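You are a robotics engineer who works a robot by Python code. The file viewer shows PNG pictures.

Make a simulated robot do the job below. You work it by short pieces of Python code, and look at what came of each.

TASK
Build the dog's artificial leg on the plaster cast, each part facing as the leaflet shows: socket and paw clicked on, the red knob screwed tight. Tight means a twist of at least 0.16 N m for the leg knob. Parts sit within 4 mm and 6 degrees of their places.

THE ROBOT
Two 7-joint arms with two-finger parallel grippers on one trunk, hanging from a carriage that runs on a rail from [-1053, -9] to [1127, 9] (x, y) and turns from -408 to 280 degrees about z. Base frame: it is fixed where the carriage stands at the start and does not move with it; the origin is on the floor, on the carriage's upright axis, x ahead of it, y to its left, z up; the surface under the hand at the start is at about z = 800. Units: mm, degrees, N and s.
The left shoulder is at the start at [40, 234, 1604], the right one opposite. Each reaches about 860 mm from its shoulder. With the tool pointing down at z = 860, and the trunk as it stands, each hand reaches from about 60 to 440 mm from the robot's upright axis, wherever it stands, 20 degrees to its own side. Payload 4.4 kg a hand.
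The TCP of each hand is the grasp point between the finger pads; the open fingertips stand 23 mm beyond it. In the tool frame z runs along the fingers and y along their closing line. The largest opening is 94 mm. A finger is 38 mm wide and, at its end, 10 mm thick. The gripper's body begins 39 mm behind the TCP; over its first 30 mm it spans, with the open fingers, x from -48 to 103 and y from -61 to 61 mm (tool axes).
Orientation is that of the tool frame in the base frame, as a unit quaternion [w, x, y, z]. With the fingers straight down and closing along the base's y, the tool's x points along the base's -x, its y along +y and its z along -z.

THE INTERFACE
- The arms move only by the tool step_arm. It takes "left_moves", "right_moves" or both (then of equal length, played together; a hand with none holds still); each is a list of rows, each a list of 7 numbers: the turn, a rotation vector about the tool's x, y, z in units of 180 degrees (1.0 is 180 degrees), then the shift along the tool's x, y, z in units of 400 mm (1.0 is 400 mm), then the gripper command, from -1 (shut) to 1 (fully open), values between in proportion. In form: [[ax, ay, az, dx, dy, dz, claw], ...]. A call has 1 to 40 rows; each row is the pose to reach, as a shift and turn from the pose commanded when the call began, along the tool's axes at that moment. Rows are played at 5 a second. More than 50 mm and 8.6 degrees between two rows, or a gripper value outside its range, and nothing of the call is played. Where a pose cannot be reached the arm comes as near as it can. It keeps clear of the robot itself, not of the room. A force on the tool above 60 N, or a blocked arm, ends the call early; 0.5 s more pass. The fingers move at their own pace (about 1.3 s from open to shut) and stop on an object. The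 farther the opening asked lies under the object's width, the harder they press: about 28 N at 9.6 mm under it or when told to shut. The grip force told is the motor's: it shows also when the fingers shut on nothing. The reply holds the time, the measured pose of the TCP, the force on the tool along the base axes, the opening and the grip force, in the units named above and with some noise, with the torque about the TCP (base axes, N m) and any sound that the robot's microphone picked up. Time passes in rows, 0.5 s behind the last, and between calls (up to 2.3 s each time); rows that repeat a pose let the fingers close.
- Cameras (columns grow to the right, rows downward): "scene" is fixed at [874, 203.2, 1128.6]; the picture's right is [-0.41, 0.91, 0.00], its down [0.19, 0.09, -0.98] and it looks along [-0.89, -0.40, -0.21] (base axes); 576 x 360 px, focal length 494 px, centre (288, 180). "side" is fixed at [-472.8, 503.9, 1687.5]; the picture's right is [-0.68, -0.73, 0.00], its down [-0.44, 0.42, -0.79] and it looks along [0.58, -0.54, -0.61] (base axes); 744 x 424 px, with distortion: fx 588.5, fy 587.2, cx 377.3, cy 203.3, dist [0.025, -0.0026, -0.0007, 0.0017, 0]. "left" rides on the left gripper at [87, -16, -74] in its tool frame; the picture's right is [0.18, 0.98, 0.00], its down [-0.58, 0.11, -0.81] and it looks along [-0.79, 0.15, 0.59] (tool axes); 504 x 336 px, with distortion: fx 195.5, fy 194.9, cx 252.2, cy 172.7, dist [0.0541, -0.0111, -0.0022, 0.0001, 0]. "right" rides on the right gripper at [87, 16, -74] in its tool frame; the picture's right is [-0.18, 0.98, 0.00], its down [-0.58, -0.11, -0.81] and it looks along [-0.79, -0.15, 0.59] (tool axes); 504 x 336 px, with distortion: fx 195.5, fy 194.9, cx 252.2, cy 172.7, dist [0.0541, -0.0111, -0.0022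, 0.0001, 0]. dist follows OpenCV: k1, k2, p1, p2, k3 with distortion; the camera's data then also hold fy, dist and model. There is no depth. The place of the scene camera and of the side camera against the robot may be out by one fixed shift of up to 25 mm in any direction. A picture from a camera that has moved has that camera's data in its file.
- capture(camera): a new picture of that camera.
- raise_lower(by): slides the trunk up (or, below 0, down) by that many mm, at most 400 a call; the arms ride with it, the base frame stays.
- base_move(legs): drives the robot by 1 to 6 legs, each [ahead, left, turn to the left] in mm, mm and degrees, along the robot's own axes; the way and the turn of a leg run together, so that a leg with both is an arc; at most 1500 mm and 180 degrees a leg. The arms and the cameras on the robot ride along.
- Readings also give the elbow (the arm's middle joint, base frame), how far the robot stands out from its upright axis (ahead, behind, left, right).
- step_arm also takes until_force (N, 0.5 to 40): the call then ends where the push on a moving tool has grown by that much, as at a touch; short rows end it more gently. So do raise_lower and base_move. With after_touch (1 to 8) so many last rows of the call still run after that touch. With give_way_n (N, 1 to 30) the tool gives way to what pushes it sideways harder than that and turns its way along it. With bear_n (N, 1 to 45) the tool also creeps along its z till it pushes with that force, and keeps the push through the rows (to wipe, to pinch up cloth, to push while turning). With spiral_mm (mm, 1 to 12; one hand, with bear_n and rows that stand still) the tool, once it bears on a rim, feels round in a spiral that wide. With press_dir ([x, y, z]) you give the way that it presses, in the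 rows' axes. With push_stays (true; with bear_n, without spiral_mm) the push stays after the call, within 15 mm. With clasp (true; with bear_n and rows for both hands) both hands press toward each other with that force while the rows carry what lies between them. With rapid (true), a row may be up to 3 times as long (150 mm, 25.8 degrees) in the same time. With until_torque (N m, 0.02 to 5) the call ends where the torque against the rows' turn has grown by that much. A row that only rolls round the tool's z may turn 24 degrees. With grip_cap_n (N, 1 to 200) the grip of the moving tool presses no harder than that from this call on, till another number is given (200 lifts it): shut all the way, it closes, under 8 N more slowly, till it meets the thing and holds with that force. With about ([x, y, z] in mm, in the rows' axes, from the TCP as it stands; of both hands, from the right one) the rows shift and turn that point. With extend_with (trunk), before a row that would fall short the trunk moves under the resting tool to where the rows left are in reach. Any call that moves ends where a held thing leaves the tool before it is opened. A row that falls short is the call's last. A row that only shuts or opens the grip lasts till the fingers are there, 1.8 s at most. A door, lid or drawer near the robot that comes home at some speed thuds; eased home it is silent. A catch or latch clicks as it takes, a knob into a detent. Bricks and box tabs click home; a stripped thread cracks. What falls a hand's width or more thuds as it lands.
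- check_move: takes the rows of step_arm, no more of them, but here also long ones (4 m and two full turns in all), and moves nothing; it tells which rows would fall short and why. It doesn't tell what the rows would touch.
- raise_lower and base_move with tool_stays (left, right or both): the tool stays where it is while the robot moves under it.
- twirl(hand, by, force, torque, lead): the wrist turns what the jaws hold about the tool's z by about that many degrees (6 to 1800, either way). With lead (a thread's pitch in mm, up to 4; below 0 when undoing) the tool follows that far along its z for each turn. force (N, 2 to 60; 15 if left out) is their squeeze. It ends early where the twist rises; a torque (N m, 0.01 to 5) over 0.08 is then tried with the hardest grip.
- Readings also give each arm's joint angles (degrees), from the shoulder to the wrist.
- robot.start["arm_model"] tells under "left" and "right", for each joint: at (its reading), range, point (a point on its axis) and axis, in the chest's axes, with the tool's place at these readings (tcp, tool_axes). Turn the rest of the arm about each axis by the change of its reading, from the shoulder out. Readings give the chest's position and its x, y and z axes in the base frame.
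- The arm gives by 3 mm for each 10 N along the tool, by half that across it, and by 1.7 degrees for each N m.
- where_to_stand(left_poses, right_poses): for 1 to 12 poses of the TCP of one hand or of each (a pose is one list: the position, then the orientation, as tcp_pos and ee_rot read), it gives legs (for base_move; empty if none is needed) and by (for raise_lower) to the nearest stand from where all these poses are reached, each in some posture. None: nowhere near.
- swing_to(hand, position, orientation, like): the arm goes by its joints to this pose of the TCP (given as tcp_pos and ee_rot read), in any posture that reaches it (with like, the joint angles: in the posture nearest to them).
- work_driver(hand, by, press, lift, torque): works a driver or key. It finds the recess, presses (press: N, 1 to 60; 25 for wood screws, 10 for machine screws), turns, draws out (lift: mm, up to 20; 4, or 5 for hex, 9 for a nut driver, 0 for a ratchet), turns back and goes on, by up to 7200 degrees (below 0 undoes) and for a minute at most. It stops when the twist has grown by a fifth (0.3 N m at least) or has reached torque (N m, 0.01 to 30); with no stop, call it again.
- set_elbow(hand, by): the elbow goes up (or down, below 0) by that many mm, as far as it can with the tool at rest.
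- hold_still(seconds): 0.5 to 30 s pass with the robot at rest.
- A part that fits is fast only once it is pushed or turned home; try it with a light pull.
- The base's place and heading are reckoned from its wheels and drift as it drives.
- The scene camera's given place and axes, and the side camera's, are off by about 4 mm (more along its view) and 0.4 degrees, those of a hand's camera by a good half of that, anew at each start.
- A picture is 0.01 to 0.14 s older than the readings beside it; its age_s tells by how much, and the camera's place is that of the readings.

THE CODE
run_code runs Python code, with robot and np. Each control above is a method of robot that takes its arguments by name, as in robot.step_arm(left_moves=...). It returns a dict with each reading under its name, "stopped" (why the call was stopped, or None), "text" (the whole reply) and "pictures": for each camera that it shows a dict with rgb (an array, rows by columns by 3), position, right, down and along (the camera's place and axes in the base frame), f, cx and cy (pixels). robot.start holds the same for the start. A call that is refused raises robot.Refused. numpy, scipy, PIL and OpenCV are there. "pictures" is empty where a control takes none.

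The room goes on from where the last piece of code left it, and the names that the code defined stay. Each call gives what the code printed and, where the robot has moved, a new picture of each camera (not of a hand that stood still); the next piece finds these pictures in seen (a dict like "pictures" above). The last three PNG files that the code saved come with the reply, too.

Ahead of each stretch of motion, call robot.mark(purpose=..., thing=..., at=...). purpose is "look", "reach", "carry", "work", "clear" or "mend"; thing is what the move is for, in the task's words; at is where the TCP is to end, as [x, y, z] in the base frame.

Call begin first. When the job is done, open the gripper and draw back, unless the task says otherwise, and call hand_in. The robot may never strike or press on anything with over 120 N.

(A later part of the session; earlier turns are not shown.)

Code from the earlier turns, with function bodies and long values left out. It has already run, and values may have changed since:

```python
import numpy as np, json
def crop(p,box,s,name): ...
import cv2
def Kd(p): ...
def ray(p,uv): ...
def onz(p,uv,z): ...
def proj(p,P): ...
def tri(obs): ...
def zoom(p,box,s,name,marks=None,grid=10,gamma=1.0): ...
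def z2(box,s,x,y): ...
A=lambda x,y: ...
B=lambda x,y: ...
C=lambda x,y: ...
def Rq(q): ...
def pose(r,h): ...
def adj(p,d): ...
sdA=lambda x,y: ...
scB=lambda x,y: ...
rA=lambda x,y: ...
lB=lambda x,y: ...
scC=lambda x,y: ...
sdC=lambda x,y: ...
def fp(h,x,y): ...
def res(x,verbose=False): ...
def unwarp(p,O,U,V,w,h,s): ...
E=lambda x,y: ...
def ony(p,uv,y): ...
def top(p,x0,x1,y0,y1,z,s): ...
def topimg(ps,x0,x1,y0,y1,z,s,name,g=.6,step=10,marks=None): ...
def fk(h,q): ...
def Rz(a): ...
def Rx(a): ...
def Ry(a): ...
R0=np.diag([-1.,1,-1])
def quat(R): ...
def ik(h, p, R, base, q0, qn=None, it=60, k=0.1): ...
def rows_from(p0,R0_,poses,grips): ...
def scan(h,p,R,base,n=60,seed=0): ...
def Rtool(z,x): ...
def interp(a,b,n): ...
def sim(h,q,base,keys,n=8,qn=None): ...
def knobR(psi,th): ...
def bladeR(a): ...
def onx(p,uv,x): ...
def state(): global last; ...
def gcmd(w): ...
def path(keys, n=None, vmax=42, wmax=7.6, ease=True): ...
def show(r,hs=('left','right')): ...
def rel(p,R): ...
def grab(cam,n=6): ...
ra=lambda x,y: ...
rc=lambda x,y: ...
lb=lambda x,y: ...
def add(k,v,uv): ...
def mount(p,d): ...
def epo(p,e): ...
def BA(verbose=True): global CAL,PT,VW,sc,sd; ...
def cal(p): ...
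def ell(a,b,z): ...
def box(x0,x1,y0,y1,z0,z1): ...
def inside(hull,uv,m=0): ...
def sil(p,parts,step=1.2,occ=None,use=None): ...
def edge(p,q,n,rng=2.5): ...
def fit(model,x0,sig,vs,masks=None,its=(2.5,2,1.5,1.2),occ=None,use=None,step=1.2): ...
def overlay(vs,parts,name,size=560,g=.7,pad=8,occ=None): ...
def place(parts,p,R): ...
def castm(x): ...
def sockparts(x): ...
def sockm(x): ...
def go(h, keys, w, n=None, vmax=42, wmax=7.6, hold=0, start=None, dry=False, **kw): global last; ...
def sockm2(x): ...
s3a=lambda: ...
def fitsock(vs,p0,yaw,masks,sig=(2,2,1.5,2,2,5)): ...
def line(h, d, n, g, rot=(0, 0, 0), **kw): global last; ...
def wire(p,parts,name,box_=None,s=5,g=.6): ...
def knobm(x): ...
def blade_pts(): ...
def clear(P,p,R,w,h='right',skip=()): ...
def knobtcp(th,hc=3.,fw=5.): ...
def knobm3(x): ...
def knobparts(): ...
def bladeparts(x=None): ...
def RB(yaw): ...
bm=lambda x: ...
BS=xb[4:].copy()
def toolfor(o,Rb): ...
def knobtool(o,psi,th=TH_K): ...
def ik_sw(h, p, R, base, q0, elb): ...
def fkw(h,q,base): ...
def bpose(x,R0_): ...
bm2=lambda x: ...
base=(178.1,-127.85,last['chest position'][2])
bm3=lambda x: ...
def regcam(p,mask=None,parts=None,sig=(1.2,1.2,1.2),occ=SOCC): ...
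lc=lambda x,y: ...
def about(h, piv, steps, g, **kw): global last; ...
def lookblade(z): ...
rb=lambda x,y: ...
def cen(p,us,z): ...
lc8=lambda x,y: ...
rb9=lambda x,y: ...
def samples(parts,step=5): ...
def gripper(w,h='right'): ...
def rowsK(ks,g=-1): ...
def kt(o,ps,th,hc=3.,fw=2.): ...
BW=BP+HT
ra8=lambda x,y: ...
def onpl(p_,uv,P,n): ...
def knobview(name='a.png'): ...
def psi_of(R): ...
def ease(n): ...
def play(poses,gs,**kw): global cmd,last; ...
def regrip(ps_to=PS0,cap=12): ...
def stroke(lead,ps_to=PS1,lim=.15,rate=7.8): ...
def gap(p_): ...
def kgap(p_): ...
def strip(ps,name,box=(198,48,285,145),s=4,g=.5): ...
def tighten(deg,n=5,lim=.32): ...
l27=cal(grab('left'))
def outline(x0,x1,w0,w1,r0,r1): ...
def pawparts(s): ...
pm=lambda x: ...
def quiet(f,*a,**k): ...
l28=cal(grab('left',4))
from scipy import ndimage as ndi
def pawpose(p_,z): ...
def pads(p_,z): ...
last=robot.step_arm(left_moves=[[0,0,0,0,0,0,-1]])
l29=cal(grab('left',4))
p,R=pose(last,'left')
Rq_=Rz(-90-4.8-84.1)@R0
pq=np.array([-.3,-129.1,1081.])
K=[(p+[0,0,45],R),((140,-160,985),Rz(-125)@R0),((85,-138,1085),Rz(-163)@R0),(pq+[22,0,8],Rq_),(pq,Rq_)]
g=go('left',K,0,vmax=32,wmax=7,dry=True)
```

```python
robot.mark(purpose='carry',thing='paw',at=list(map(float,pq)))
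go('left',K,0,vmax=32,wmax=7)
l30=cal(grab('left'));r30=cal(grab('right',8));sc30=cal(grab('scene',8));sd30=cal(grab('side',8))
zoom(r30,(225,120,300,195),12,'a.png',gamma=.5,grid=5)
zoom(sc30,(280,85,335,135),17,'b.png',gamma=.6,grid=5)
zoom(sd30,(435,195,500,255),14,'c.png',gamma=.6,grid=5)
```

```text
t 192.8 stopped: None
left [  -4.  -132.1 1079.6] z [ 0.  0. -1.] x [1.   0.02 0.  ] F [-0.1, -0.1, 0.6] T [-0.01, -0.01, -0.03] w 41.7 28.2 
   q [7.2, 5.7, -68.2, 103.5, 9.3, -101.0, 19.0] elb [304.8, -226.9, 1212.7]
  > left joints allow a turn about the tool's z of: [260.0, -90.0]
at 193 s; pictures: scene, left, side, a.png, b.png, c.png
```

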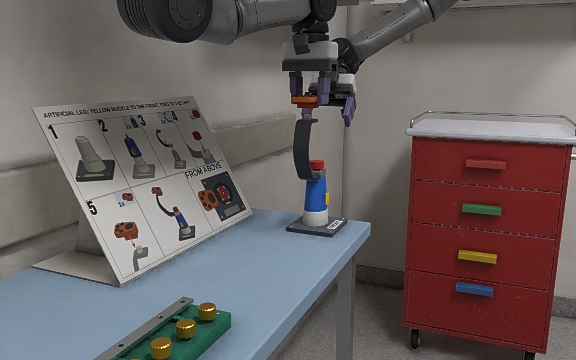

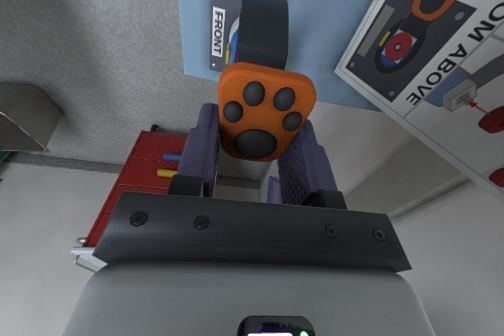

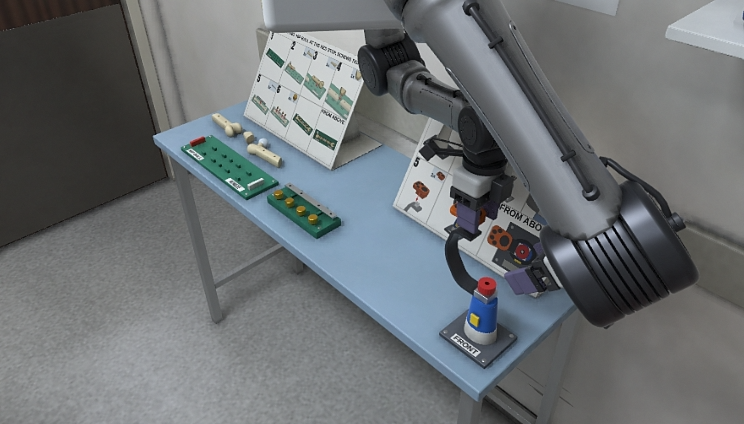

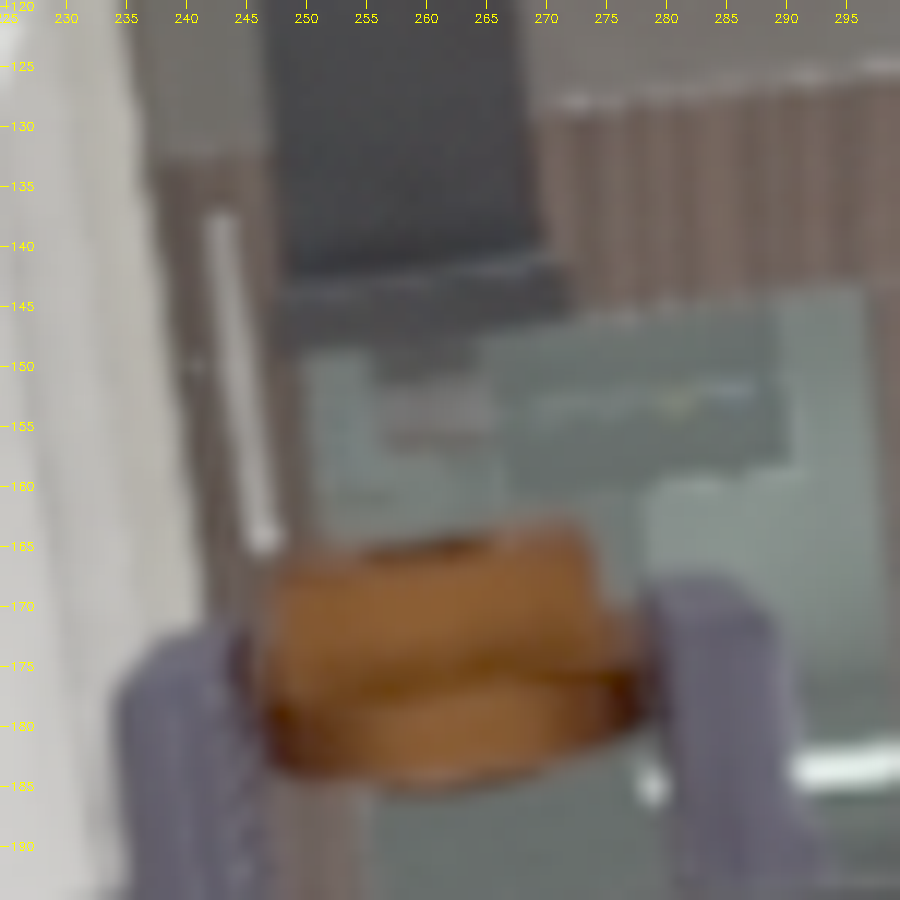

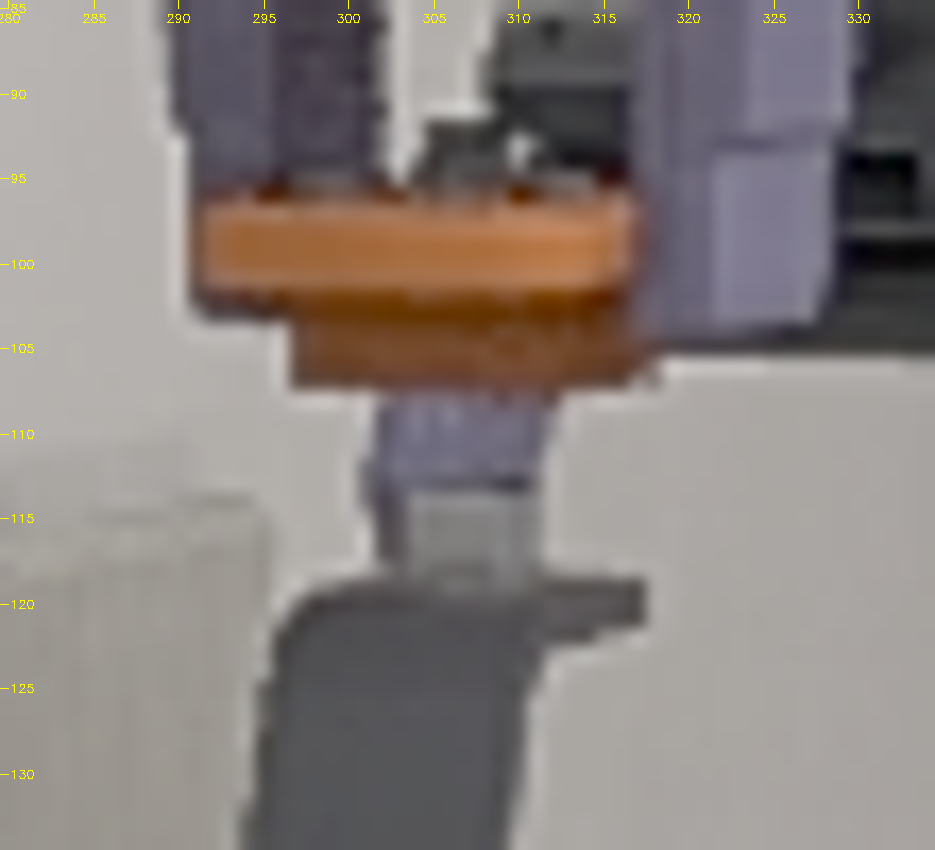

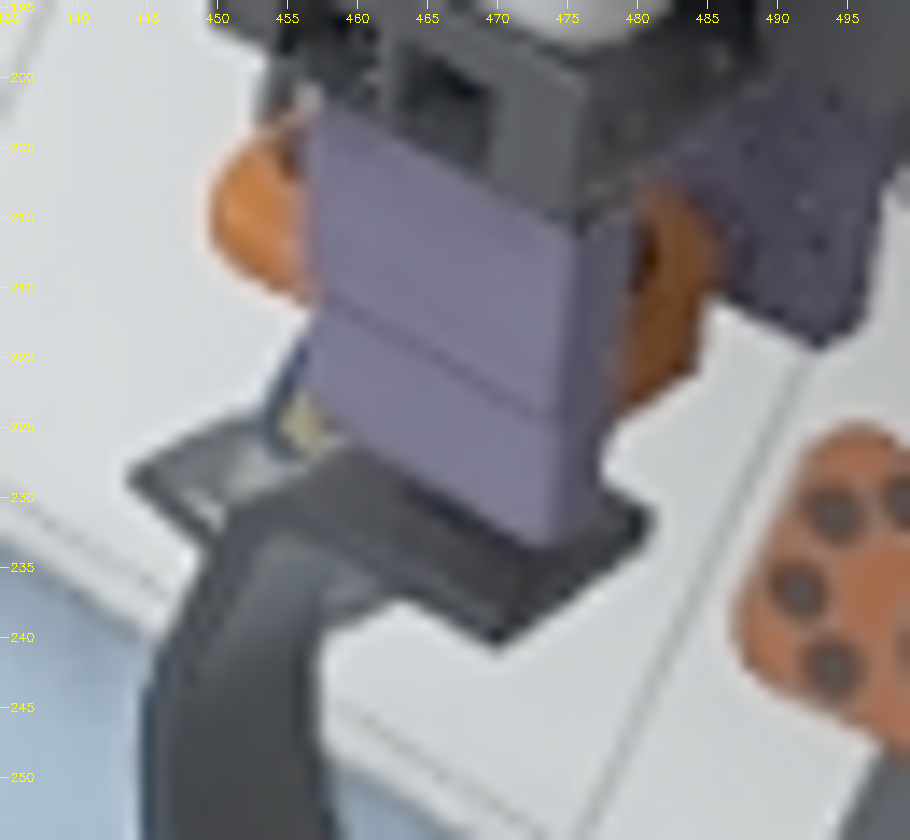

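```python
BOF=np.array([-42.3,-129.4,909.4]);BRF=Rz(.5);BS2=BS.copy();BS2[4]=33.3;BS2[5]=49.6;BS2[6]=6
blF=place(bladeparts(BS2),BOF,BRF);PEG=BOF+BRF@[49.6,0,121.9]
PS=np.array([-19.6,37,20,22.8,14,10,12,21,16.9,15.2])
def regb(p_,mask):
    d=fit(lambda x:[v+x for v in blF],[0,0,0],(1.5,1.5,1.5),[p_],masks=[mask],its=(3,2,1.2));return adj(p_,np.r_[-d,0,0,0])
rr=regb(r30,lambda q:80<q[1]<160);ss=regb(sc30,lambda q:112<q[1]<160);dd=regb(sd30,lambda q:233<q[1]<280 or(q[0]>478 and 228<q[1]<240))
pm2=lambda x:place(pawparts(PS),x[:3],bpose(x,np.eye(3)))
xq=fit(pm2,[5,-130.5,1052,0,0,.5],[3,3,2,.5,.5,.7],[ss,dd,rr],masks=[lambda q:q[1]>102 or q[0]<293,lambda q:q[0]<456 or q[0]>479,lambda q:q[1]<170 or q[1]>180],its=(3,2,1.5,1.2))
overlay([ss,dd,rr],pm2(xq)+blF[-4:],'a.png',size=520,g=.55)
print('paw - peg',xq[:3]-PEG)
A12=lambda x,y:z2((225,120),12,x,y)
for nm,uv,x_ in[('hole l',A12(355,555),7),('hole r',A12(490,542),7),('peg l',A12(376,410),7),('peg r',A12(493,400),7),('tip l',A12(275,325),-9),('tip r',A12(572,295),-9),('blk l',A12(277,575),-11),('blk r',A12(586,545),-11)]: print(nm,onx(rr,uv,x_))
# left camera: blade's outer curve against the held paw
ll=regb(l30,lambda q:q[1]<62)
print(pawpose(ll,xq[2]+21.3),pawpose(l30,xq[2]+21.3))
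overlay([ll],pm2(xq)+blF[3:],'b.png',size=800,g=.55)
```

```text
fit [-3.08 -0.57  1.41] n,med [(106, 0.13)]
fit [ 0.17 -0.77 -0.42] n,med [(70, 0.12)]
fit [ 1.94 -0.84 -0.47] n,med [(81, 0.23)]
fit [   6.87 -129.94 1052.62    0.24   -3.01    0.32] n,med [(33, 0.2), (33, 0.34), (58, 0.18)]
paw - peg [-0.42 -0.98 21.32]
hole l [   7.   -138.35 1052.74]
hole r [   7.   -124.36 1053.01]
peg l [   7.   -134.45 1038.12]
peg r [   7.   -122.46 1038.53]
tip l [  -9.   -142.69 1028.16]
tip r [  -9.   -114.43 1028.74]
blk l [ -11.   -145.32 1051.79]
blk r [ -11.   -115.67 1052.34]
fit [ 2.6  -1.34  9.37] n,med [(47, 0.2)]
(array([  11.02, -130.5 ]), np.float64(4.840305956612836), np.float64(0.8676523199357149), np.float64(26.975110374495635), np.float64(21.276523374131905)) (array([   4.59, -134.19]), np.float64(4.840283283487146), np.float64(0.8676484607445332), np.float64(30.49496550716629), np.float64(24.05279566227291))
at 193 s; pictures: a.png, b.png
```

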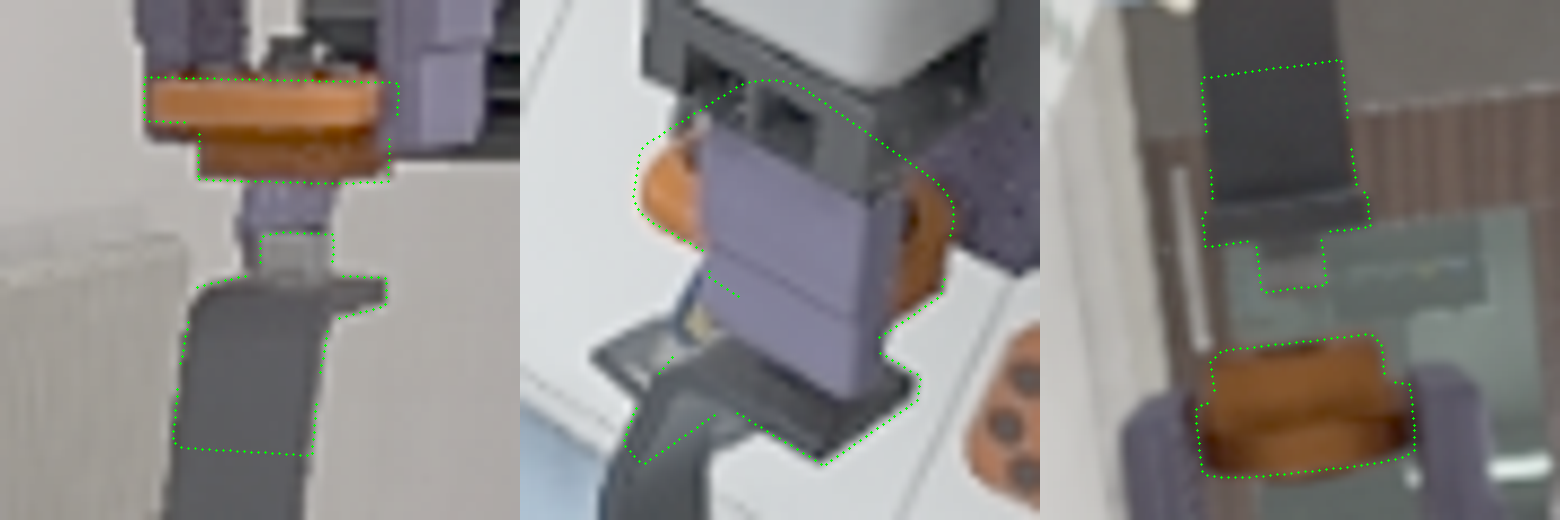

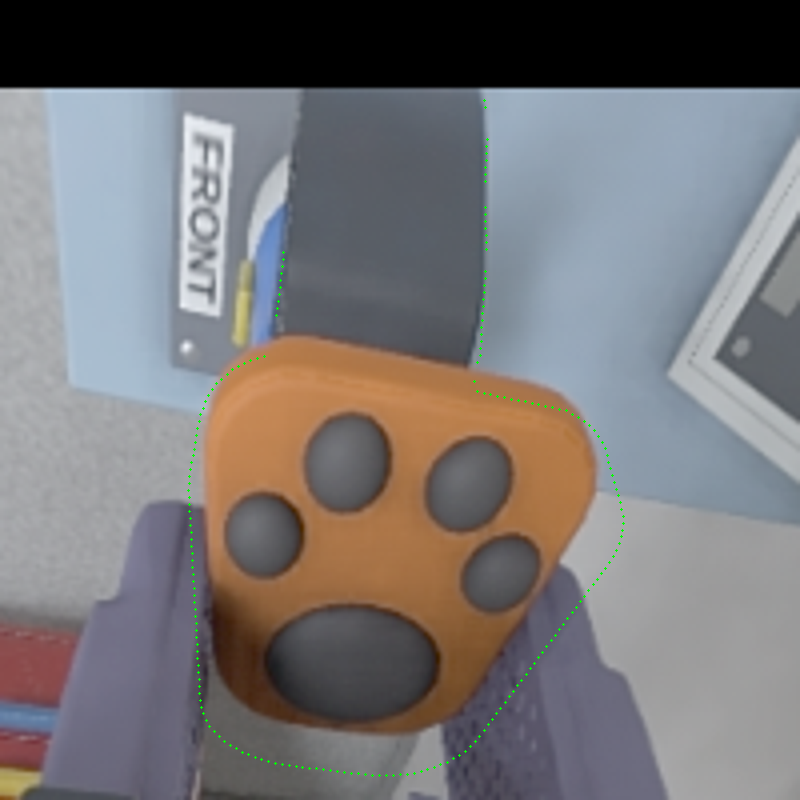

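```python
C14=lambda x,y:z2((435,195),14,x,y);B17=lambda x,y:z2((280,85),17,x,y)
a=onz(sd30,C14(700,372),1052.6);b=onz(sd30,C14(653,517),1031.3);c=onz(sd30,C14(497,652),1025.3);print('side: block corner',a,'tip corners',b,c,'diff',a-b)
for nm,uv in[('blk l',B17(289,365)),('blk r',B17(662,365)),('peg l',B17(405,540)),('peg r',B17(546,540)),('tip r',B17(648,603))]: print(nm,onx(sc30,uv,7.2))
xq2=fit(pm2,[4,-131,1052.6,0,0,.8],[3,3,1,.05,.05,.3],[ss,dd,rr],masks=[lambda q:q[1]>104,lambda q:q[0]<455 or q[0]>480,lambda q:q[1]<169],its=(3,2,1.5,1.2));print(xq2[:3]-PEG)
# left camera: register on the plate's label and screw, far below, then see the paw's pads
zoom(l30,(200,0,330,175),6,'a.png',gamma=.6,marks=proj(l30,[PT[k] for k in('screwFR','lab++','lab+-','lab--','lab-+')]))
print(pads(l30,1052.6+21.3),pose(last,'left')[0],l30['position'])
p,R=pose(last,'left');print('cam in tool',R.T@(l30['position']-p))
```

```text
side: block corner [  -8.55 -146.33 1052.6 ] tip corners [  -7.39 -142.26 1031.3 ] [  -6.59 -114.53 1025.3 ] diff [-1.16 -4.07 21.3 ]
blk l [   7.2  -152.98 1054.57]
blk r [   7.2  -108.03 1055.99]
peg l [   7.2  -138.58 1035.39]
peg r [   7.2  -121.51 1036.07]
tip r [   7.2  -109.19 1029.54]
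fit [   5.88 -129.85 1053.46    0.     -0.01    0.58] n,med [(22, 0.18), (30, 0.32), (25, 0.07)]
[-1.42 -0.88 22.16]
[[ 858.      4.57 -134.19]
 [ 405.     34.06 -124.94]
 [ 387.     34.29 -139.08]
 [ 322.     22.68 -117.07]
 [ 308.     23.13 -147.57]] [  -4.  -132.1 1079.6] [  82.85 -113.79 1155.13]
cam in tool [ 87.57 -16.51 -75.12]
at 193 s; pictures: a.png
```

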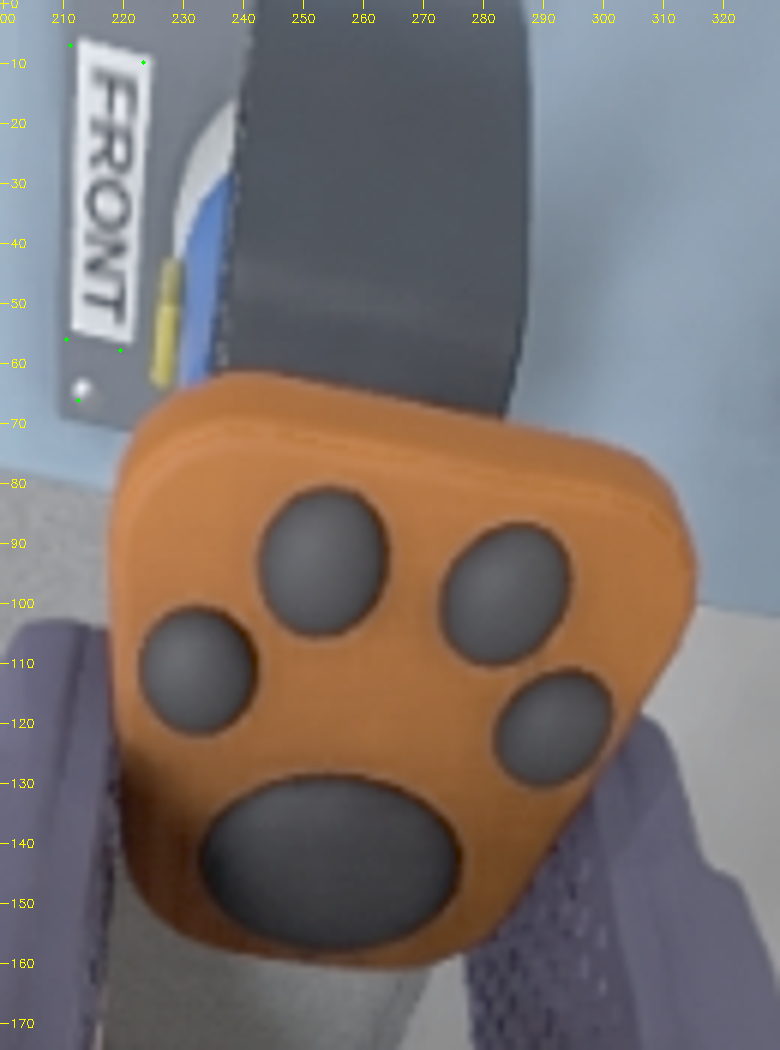

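```python
print('blade edges',onz(l30,(235.3,60),1026),onz(l30,(283.7,67),1026))
robot.mark(purpose='carry',thing='paw',at=[-2,-130.3,1058])
about('left',PEG,[(np.array([1.7*a,1.6*a,-z]),np.zeros(3)) for a,z in((.6,2),(1,5),(1,8))],-1,until_force=4)
def pawlook():
    global l31,r31,sc31,sd31
    l31=cal(grab('left',4));r31=cal(grab('right',8));sc31=cal(grab('scene',8));sd31=cal(grab('side',8))
    zoom(r31,(225,120,300,195),12,'a.png',gamma=.5,grid=5);zoom(sc31,(280,85,335,135),17,'b.png',gamma=.6,grid=5);zoom(sd31,(435,195,500,255),14,'c.png',gamma=.6,grid=5)
pawlook()
```

```text
blade edges [  24.92 -115.79 1026.  ] [  27.2  -146.39 1026.  ]
t 193.7 stopped: None
left [  -0.3 -130.8 1072.6] z [ 0.  0. -1.] x [1.   0.03 0.  ] F [-0.6, -0.2, -0.3] T [0.01, 0.0, 0.02] w 41.7 28.1 
   q [6.8, 6.0, -68.4, 102.5, 8.9, -99.5, 19.0] elb [310.1, -224.0, 1213.3]
  > left joints allow a turn about the tool's z of: [260.0, -100.0]
at 194 s; pictures: scene, left, side, a.png, b.png, c.png
```

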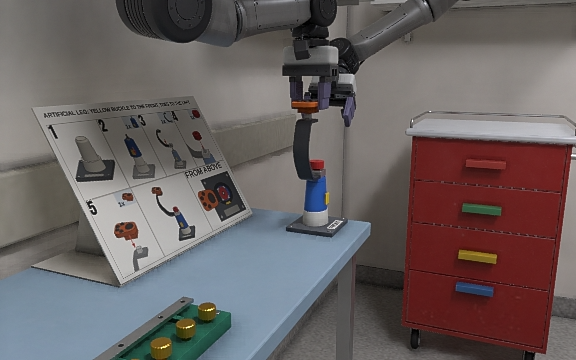

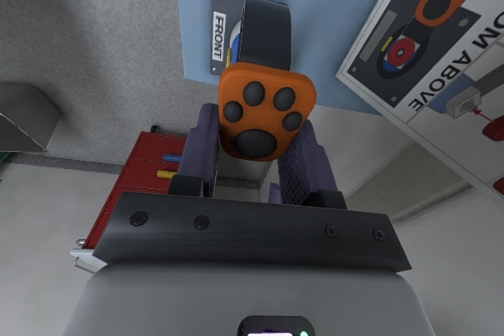

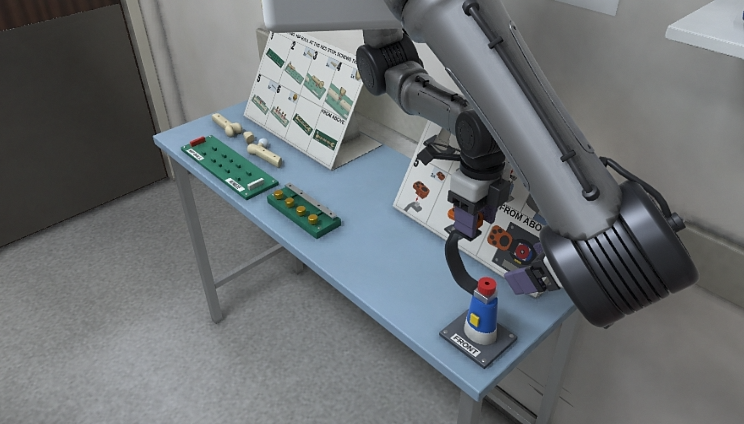

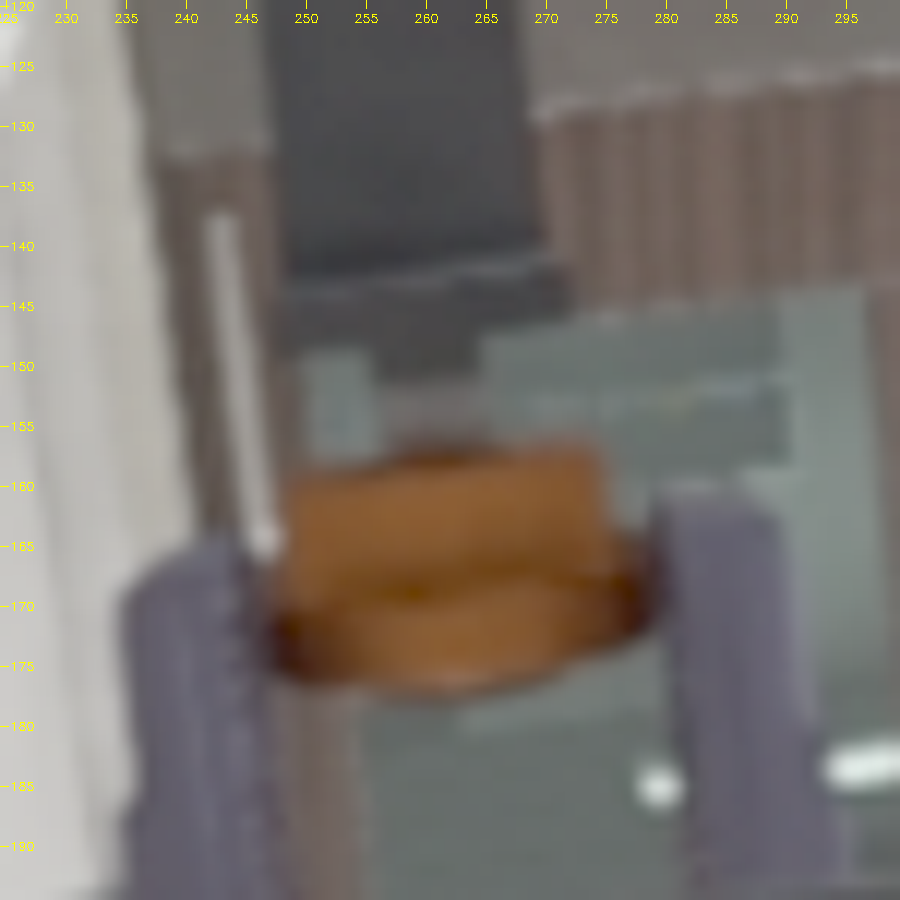

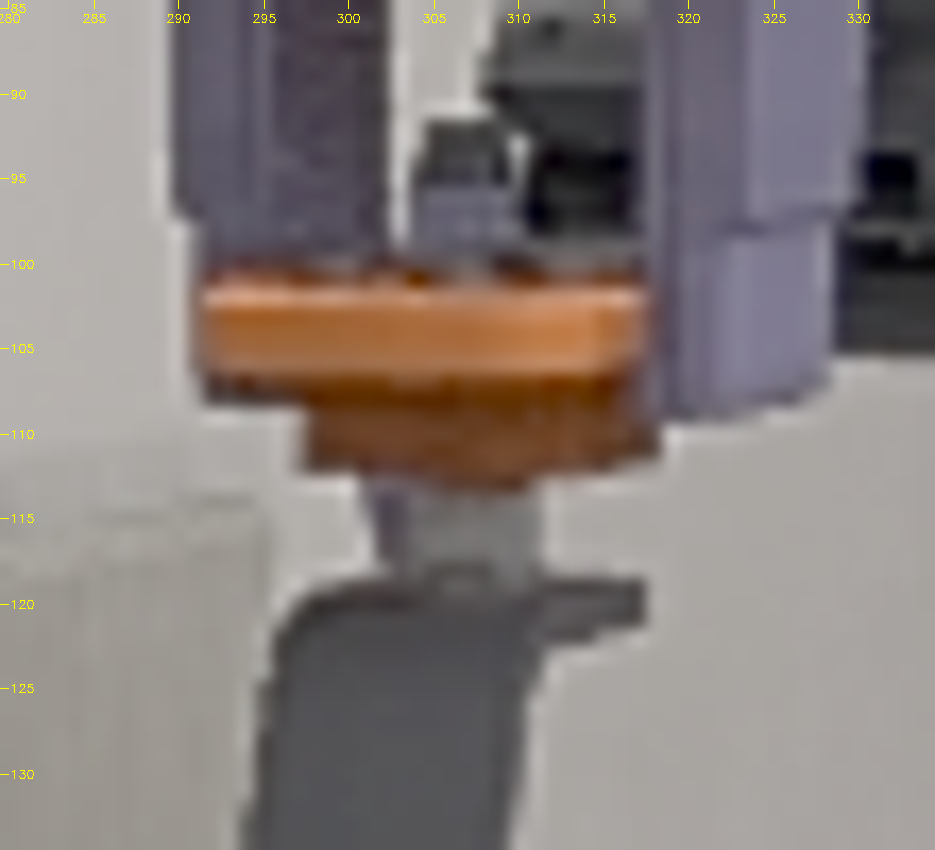

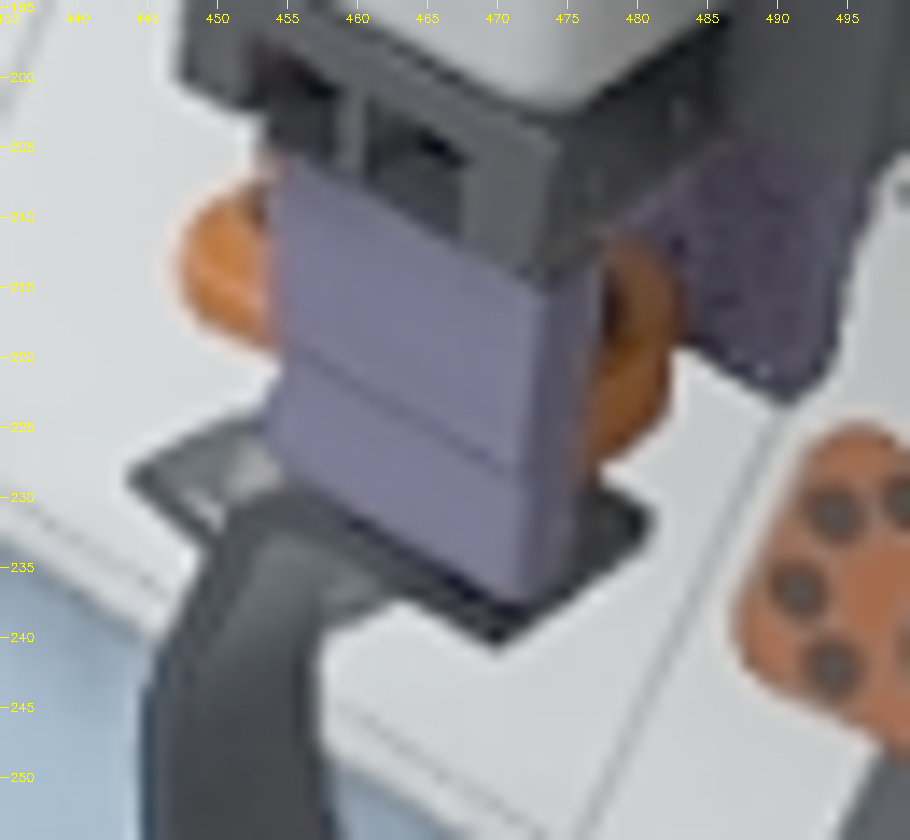

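```python
def same(pnew,pold): q=dict(pold);q['rgb']=pnew['rgb'];q.pop('_f',None);return q
rr2,ss2,dd2=same(r31,rr),same(sc31,ss),same(sd31,dd)
xq3=fit(pm2,[7.3,-129,1044,0,0,.8],[3,3,1,.05,.05,.3],[ss2,dd2,rr2],masks=[lambda q:q[1]>109 and abs(q[0]-307)>5,lambda q:q[0]<453 or (q[0]>478 and q[1]<227),lambda q:q[1]<162 and abs(q[0]-261)>6],its=(3,2,1.5,1.2));print(xq3[:3]-PEG)
print('blk',[onx(rr,A12(*uv),-9.6) for uv in((290,500),(604,475))])
a=onz(sd30,C14(672,408),1043.8);print(a-onz(sd30,C14(653,517),1031.3)+[.6,.7,0])
print([onx(sc30,B17(*uv),7.2) for uv in((303,450),(664,440))])
print(pads(l31,1043.8+21.3),pose(last,'left')[0])
```

```text
fit [   6.4  -128.49 1044.26    0.      0.      0.77] n,med [(13, 0.06), (28, 0.46), (16, 0.17)]
[-0.9   0.48 12.96]
blk [array([  -9.6 , -143.28, 1044.87]), array([  -9.6 , -113.2 , 1046.01])]
[ 3.6  -4.63 12.5 ]
[array([   7.2 , -151.17, 1045.06]), array([   7.2 , -107.64, 1047.72])]
[[ 848.      6.27 -132.21]
 [ 403.     36.1  -122.66]
 [ 384.     36.35 -136.95]
 [ 319.     24.64 -114.78]
 [ 305.     25.07 -145.49]] [  -0.3 -130.8 1072.6]
at 194 s; pictures: none, as the robot has not moved
```

```python
robot.mark(purpose='work',thing='paw',at=[0,-131,1059])
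about('left',PEG,[(np.array([.2,-.2,-z]),np.zeros(3)) for z in(1.5,3,4.5,6,7.5,9,10.5,12,13.5,15,16.5,18)],-1,until_force=8)
pawlook()
```

```text
t 195.3 stopped: stopped in row 5 (left hand): the force on the tool changed by as much as was asked; the commanded pose now lies on the row's line, as far along as the tool got
left [  -0.3 -128.8 1070.1] z [ 0.  0. -1.] x [1.   0.03 0.  ] F [-0.2, 0.0, 1.4] T [-0.01, -0.04, -0.03] w 41.7 27.8 
   q [6.7, 5.9, -68.5, 102.0, 8.8, -99.0, 19.0] elb [310.8, -223.1, 1211.2]
  > left joints allow a turn about the tool's z of: [260.0, -90.0]
  > stopped in row 5 (left hand): the force on the tool changed by as much as was asked; the commanded pose now lies on the row's line, as far along as the tool got
at 195 s; pictures: scene, side, a.png, b.png, c.png
```

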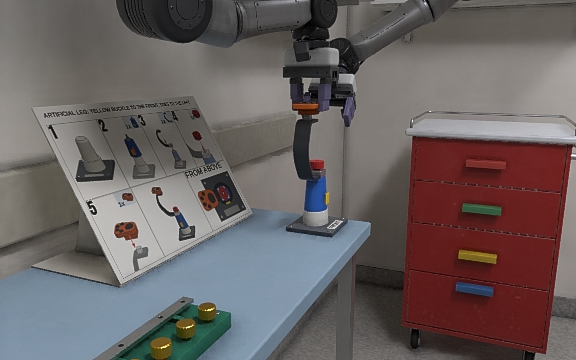

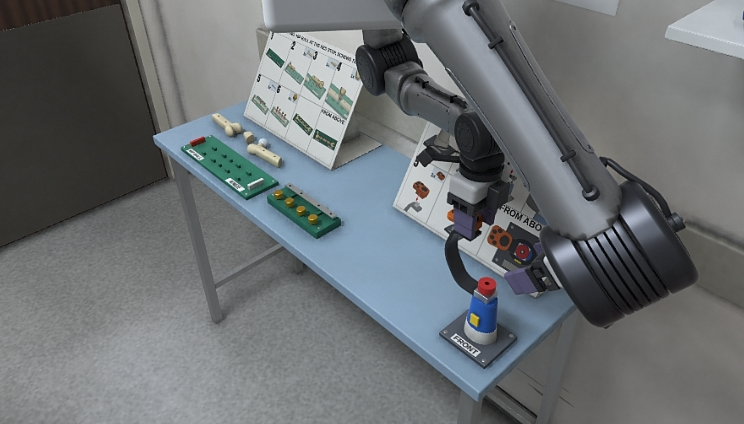

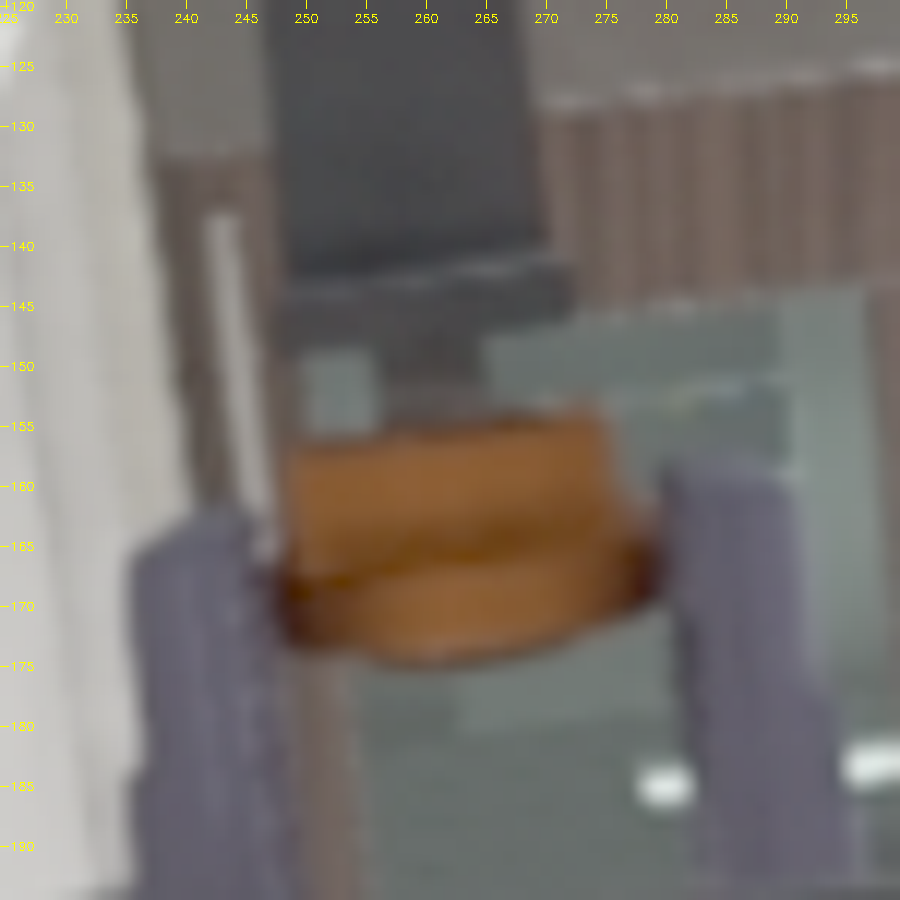

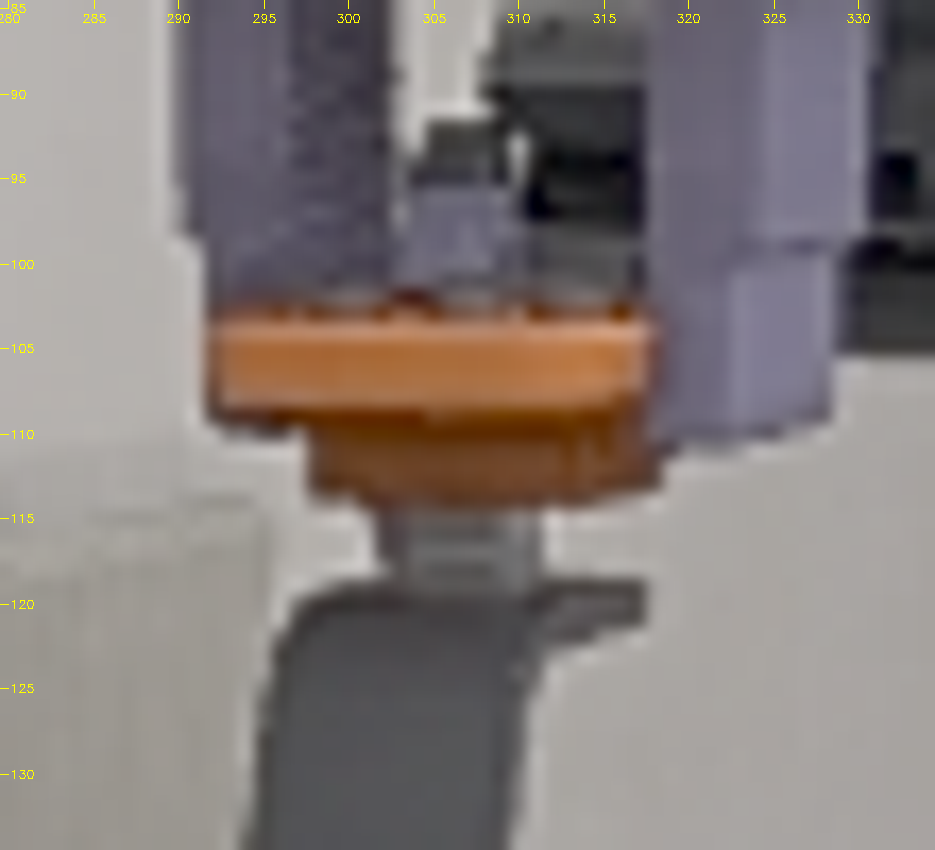

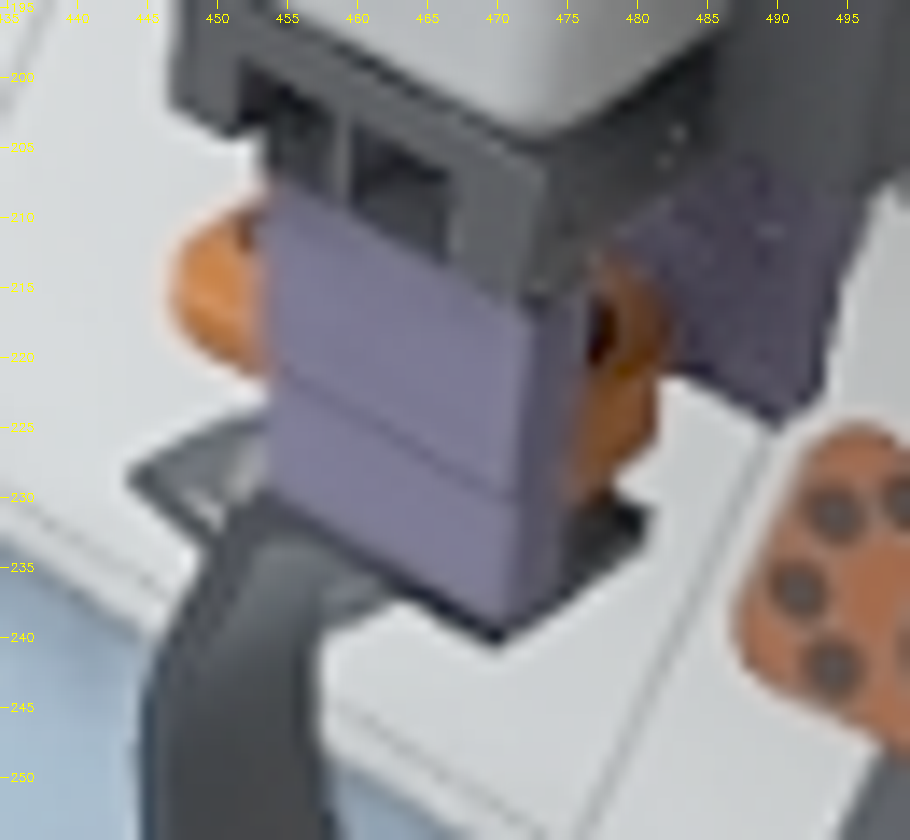

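```python
rr2,ss2,dd2=same(r31,rr),same(sc31,ss),same(sd31,dd)
xq3=fit(pm2,[7,-127.5,1041.5,0,0,.8],[3,3,1,.05,.05,.3],[ss2,dd2,rr2],masks=[lambda q:q[1]>110.5 and abs(q[0]-307)>5,lambda q:q[0]<452 or (q[0]>478 and q[1]<227),lambda q:q[1]<160 and abs(q[0]-261)>6],its=(3,2,1.5,1.2));print(xq3[:3]-PEG)
print('blk',[onx(rr,A12(*uv),-9.6) for uv in((297,475),(609,450))])
robot.mark(purpose='work',thing='paw',at=[0,-130.3,1060])
about('left',PEG,[(np.array([0,-1.3*min(1,(i+1)/2),-z]),np.zeros(3)) for i,z in enumerate((-.3,0,1,2,3.5,5,6.5,8,9.5,11,12.5,14))],-1,until_force=9)
pawlook()
```

```text
fit [   6.74 -127.4  1041.04    0.     -0.      0.76] n,med [(16, 0.22), (28, 0.59), (17, 0.1)]
[-0.56  1.57  9.74]
blk [array([  -9.6 , -142.32, 1042.56]), array([  -9.6 , -112.49, 1043.69])]
t 197.1 stopped: stopped in row 7 (left hand): the force on the tool changed by as much as was asked; the commanded pose now lies on the row's line, as far along as the tool got
left [   0.8 -131.1 1070. ] z [ 0.  0. -1.] x [1.   0.03 0.  ] F [0.2, 0.2, 0.8] T [0.0, 0.01, -0.02] w 41.7 28.4 
   q [6.8, 6.1, -68.3, 102.0, 8.9, -98.9, 18.9] elb [311.9, -226.5, 1210.3]
  > left joints allow a turn about the tool's z of: [260.0, -90.0]
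  > stopped in row 7 (left hand): the force on the tool changed by as much as was asked; the commanded pose now lies on the row's line, as far along as the tool got
at 197 s; pictures: scene, side, a.png, b.png, c.png
```

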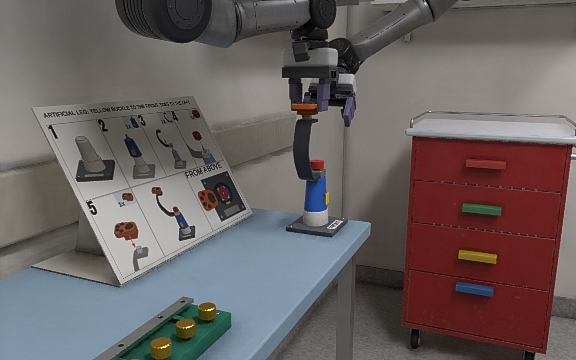

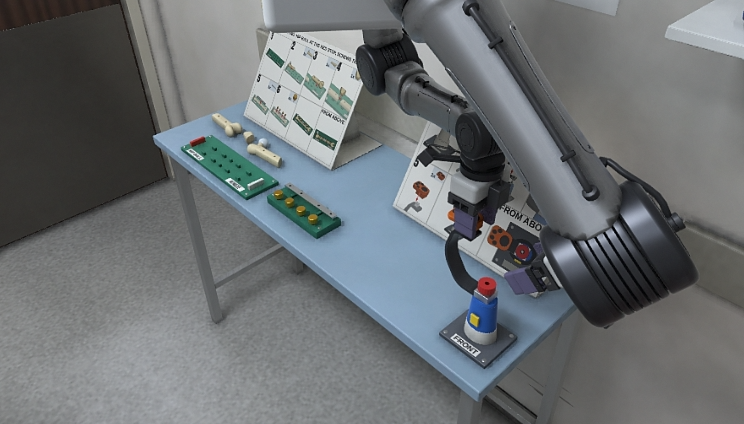

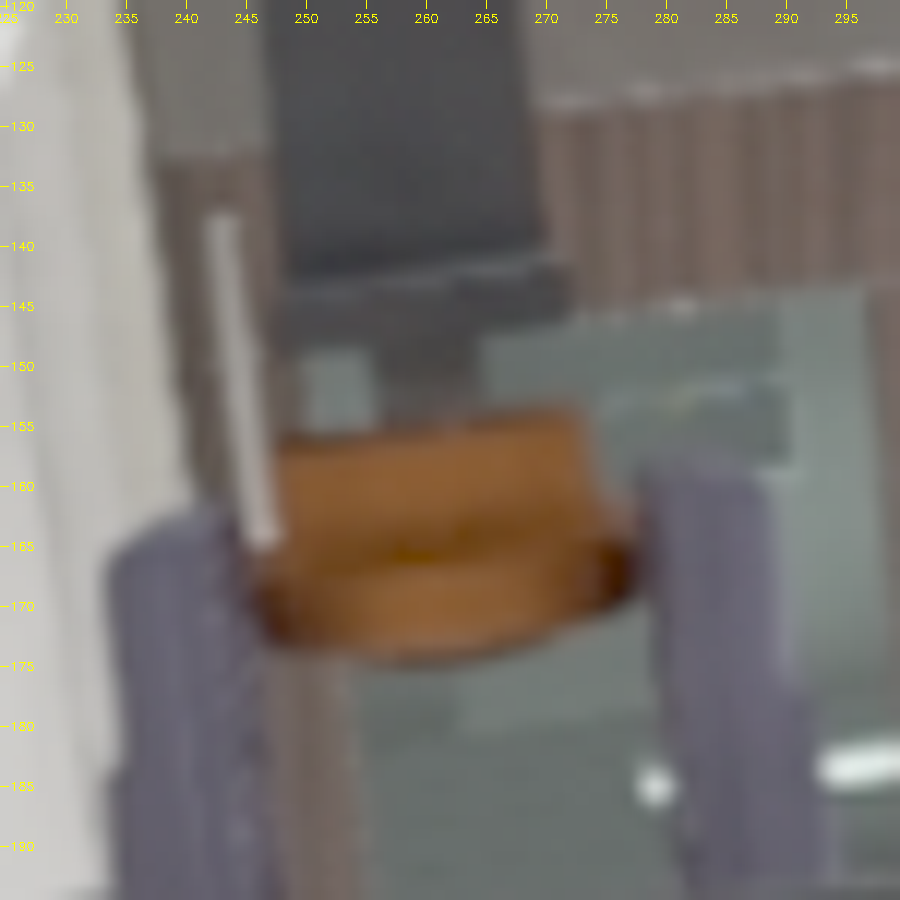

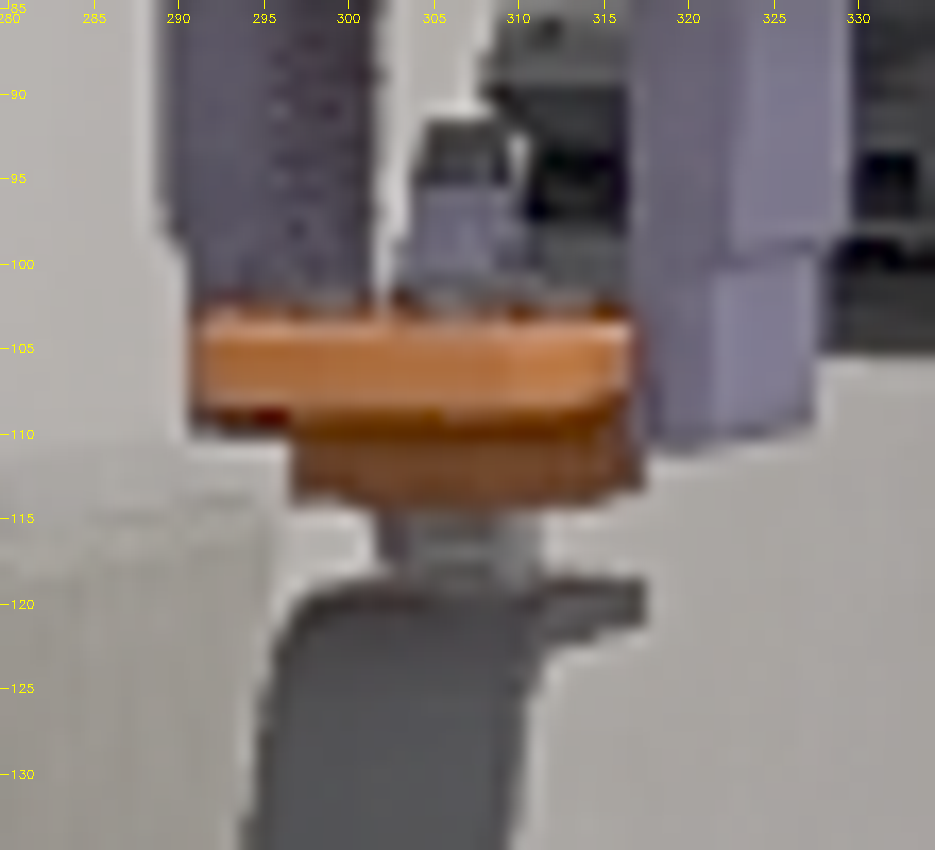

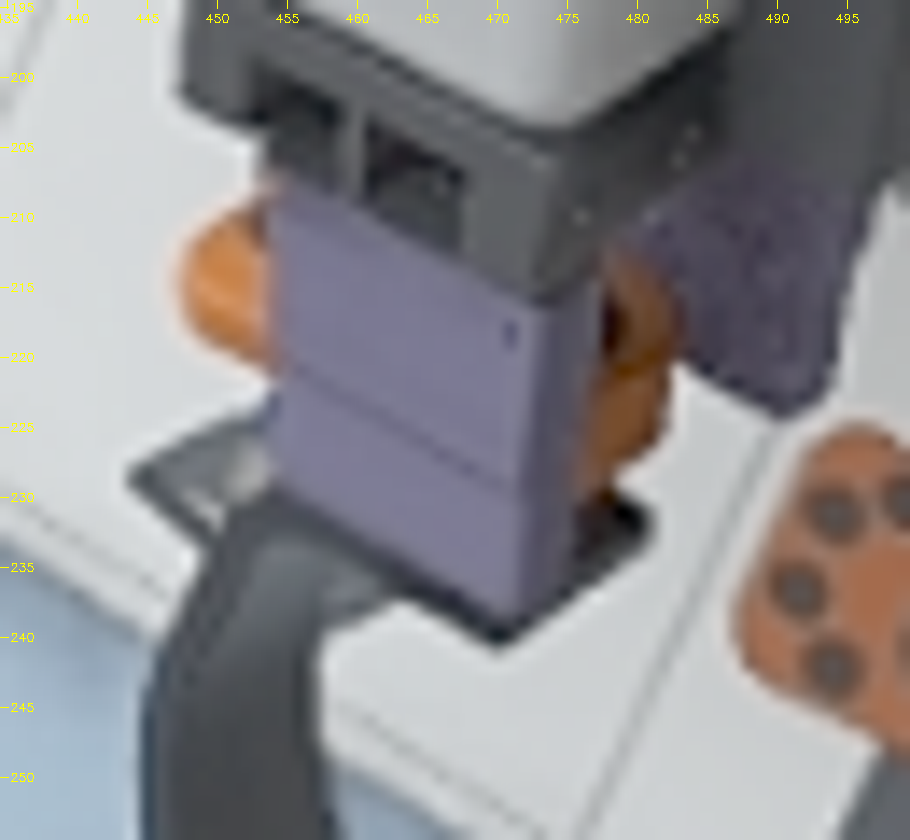

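```python
robot.mark(purpose='work',thing='paw',at=[0,-130.3,1060])
last=robot.step_arm(left_moves=[[0,0,0,0,0,0,-1]]*3,bear_n=14,spiral_mm=3.5);show(last,('left',))
pawlook()
```

```text
t 200.6 stopped: stopped in row 3 (left hand): it sank and bears again, or is held from two sides; the commanded pose is now the measured one
left [   1.2 -130.6 1058.8] z [ 0.01  0.   -1.  ] x [1.   0.03 0.01] F [-1.6, -0.1, 0.3] T [-0.04, -0.04, -0.01] w 41.7 28.3 
   q [6.5, 6.2, -68.3, 100.6, 8.8, -97.6, 18.6] elb [314.4, -223.5, 1210.7]
  > left joints allow a turn about the tool's z of: [260.0, -100.0]
  > the left tool went since the first touch: [1.2, 0.0, -9.2]
  > heard: snap
  > stopped in row 3 (left hand): it sank and bears again, or is held from two sides; the commanded pose is now the measured one
at 201 s; pictures: scene, left, side, a.png, b.png, c.png
```

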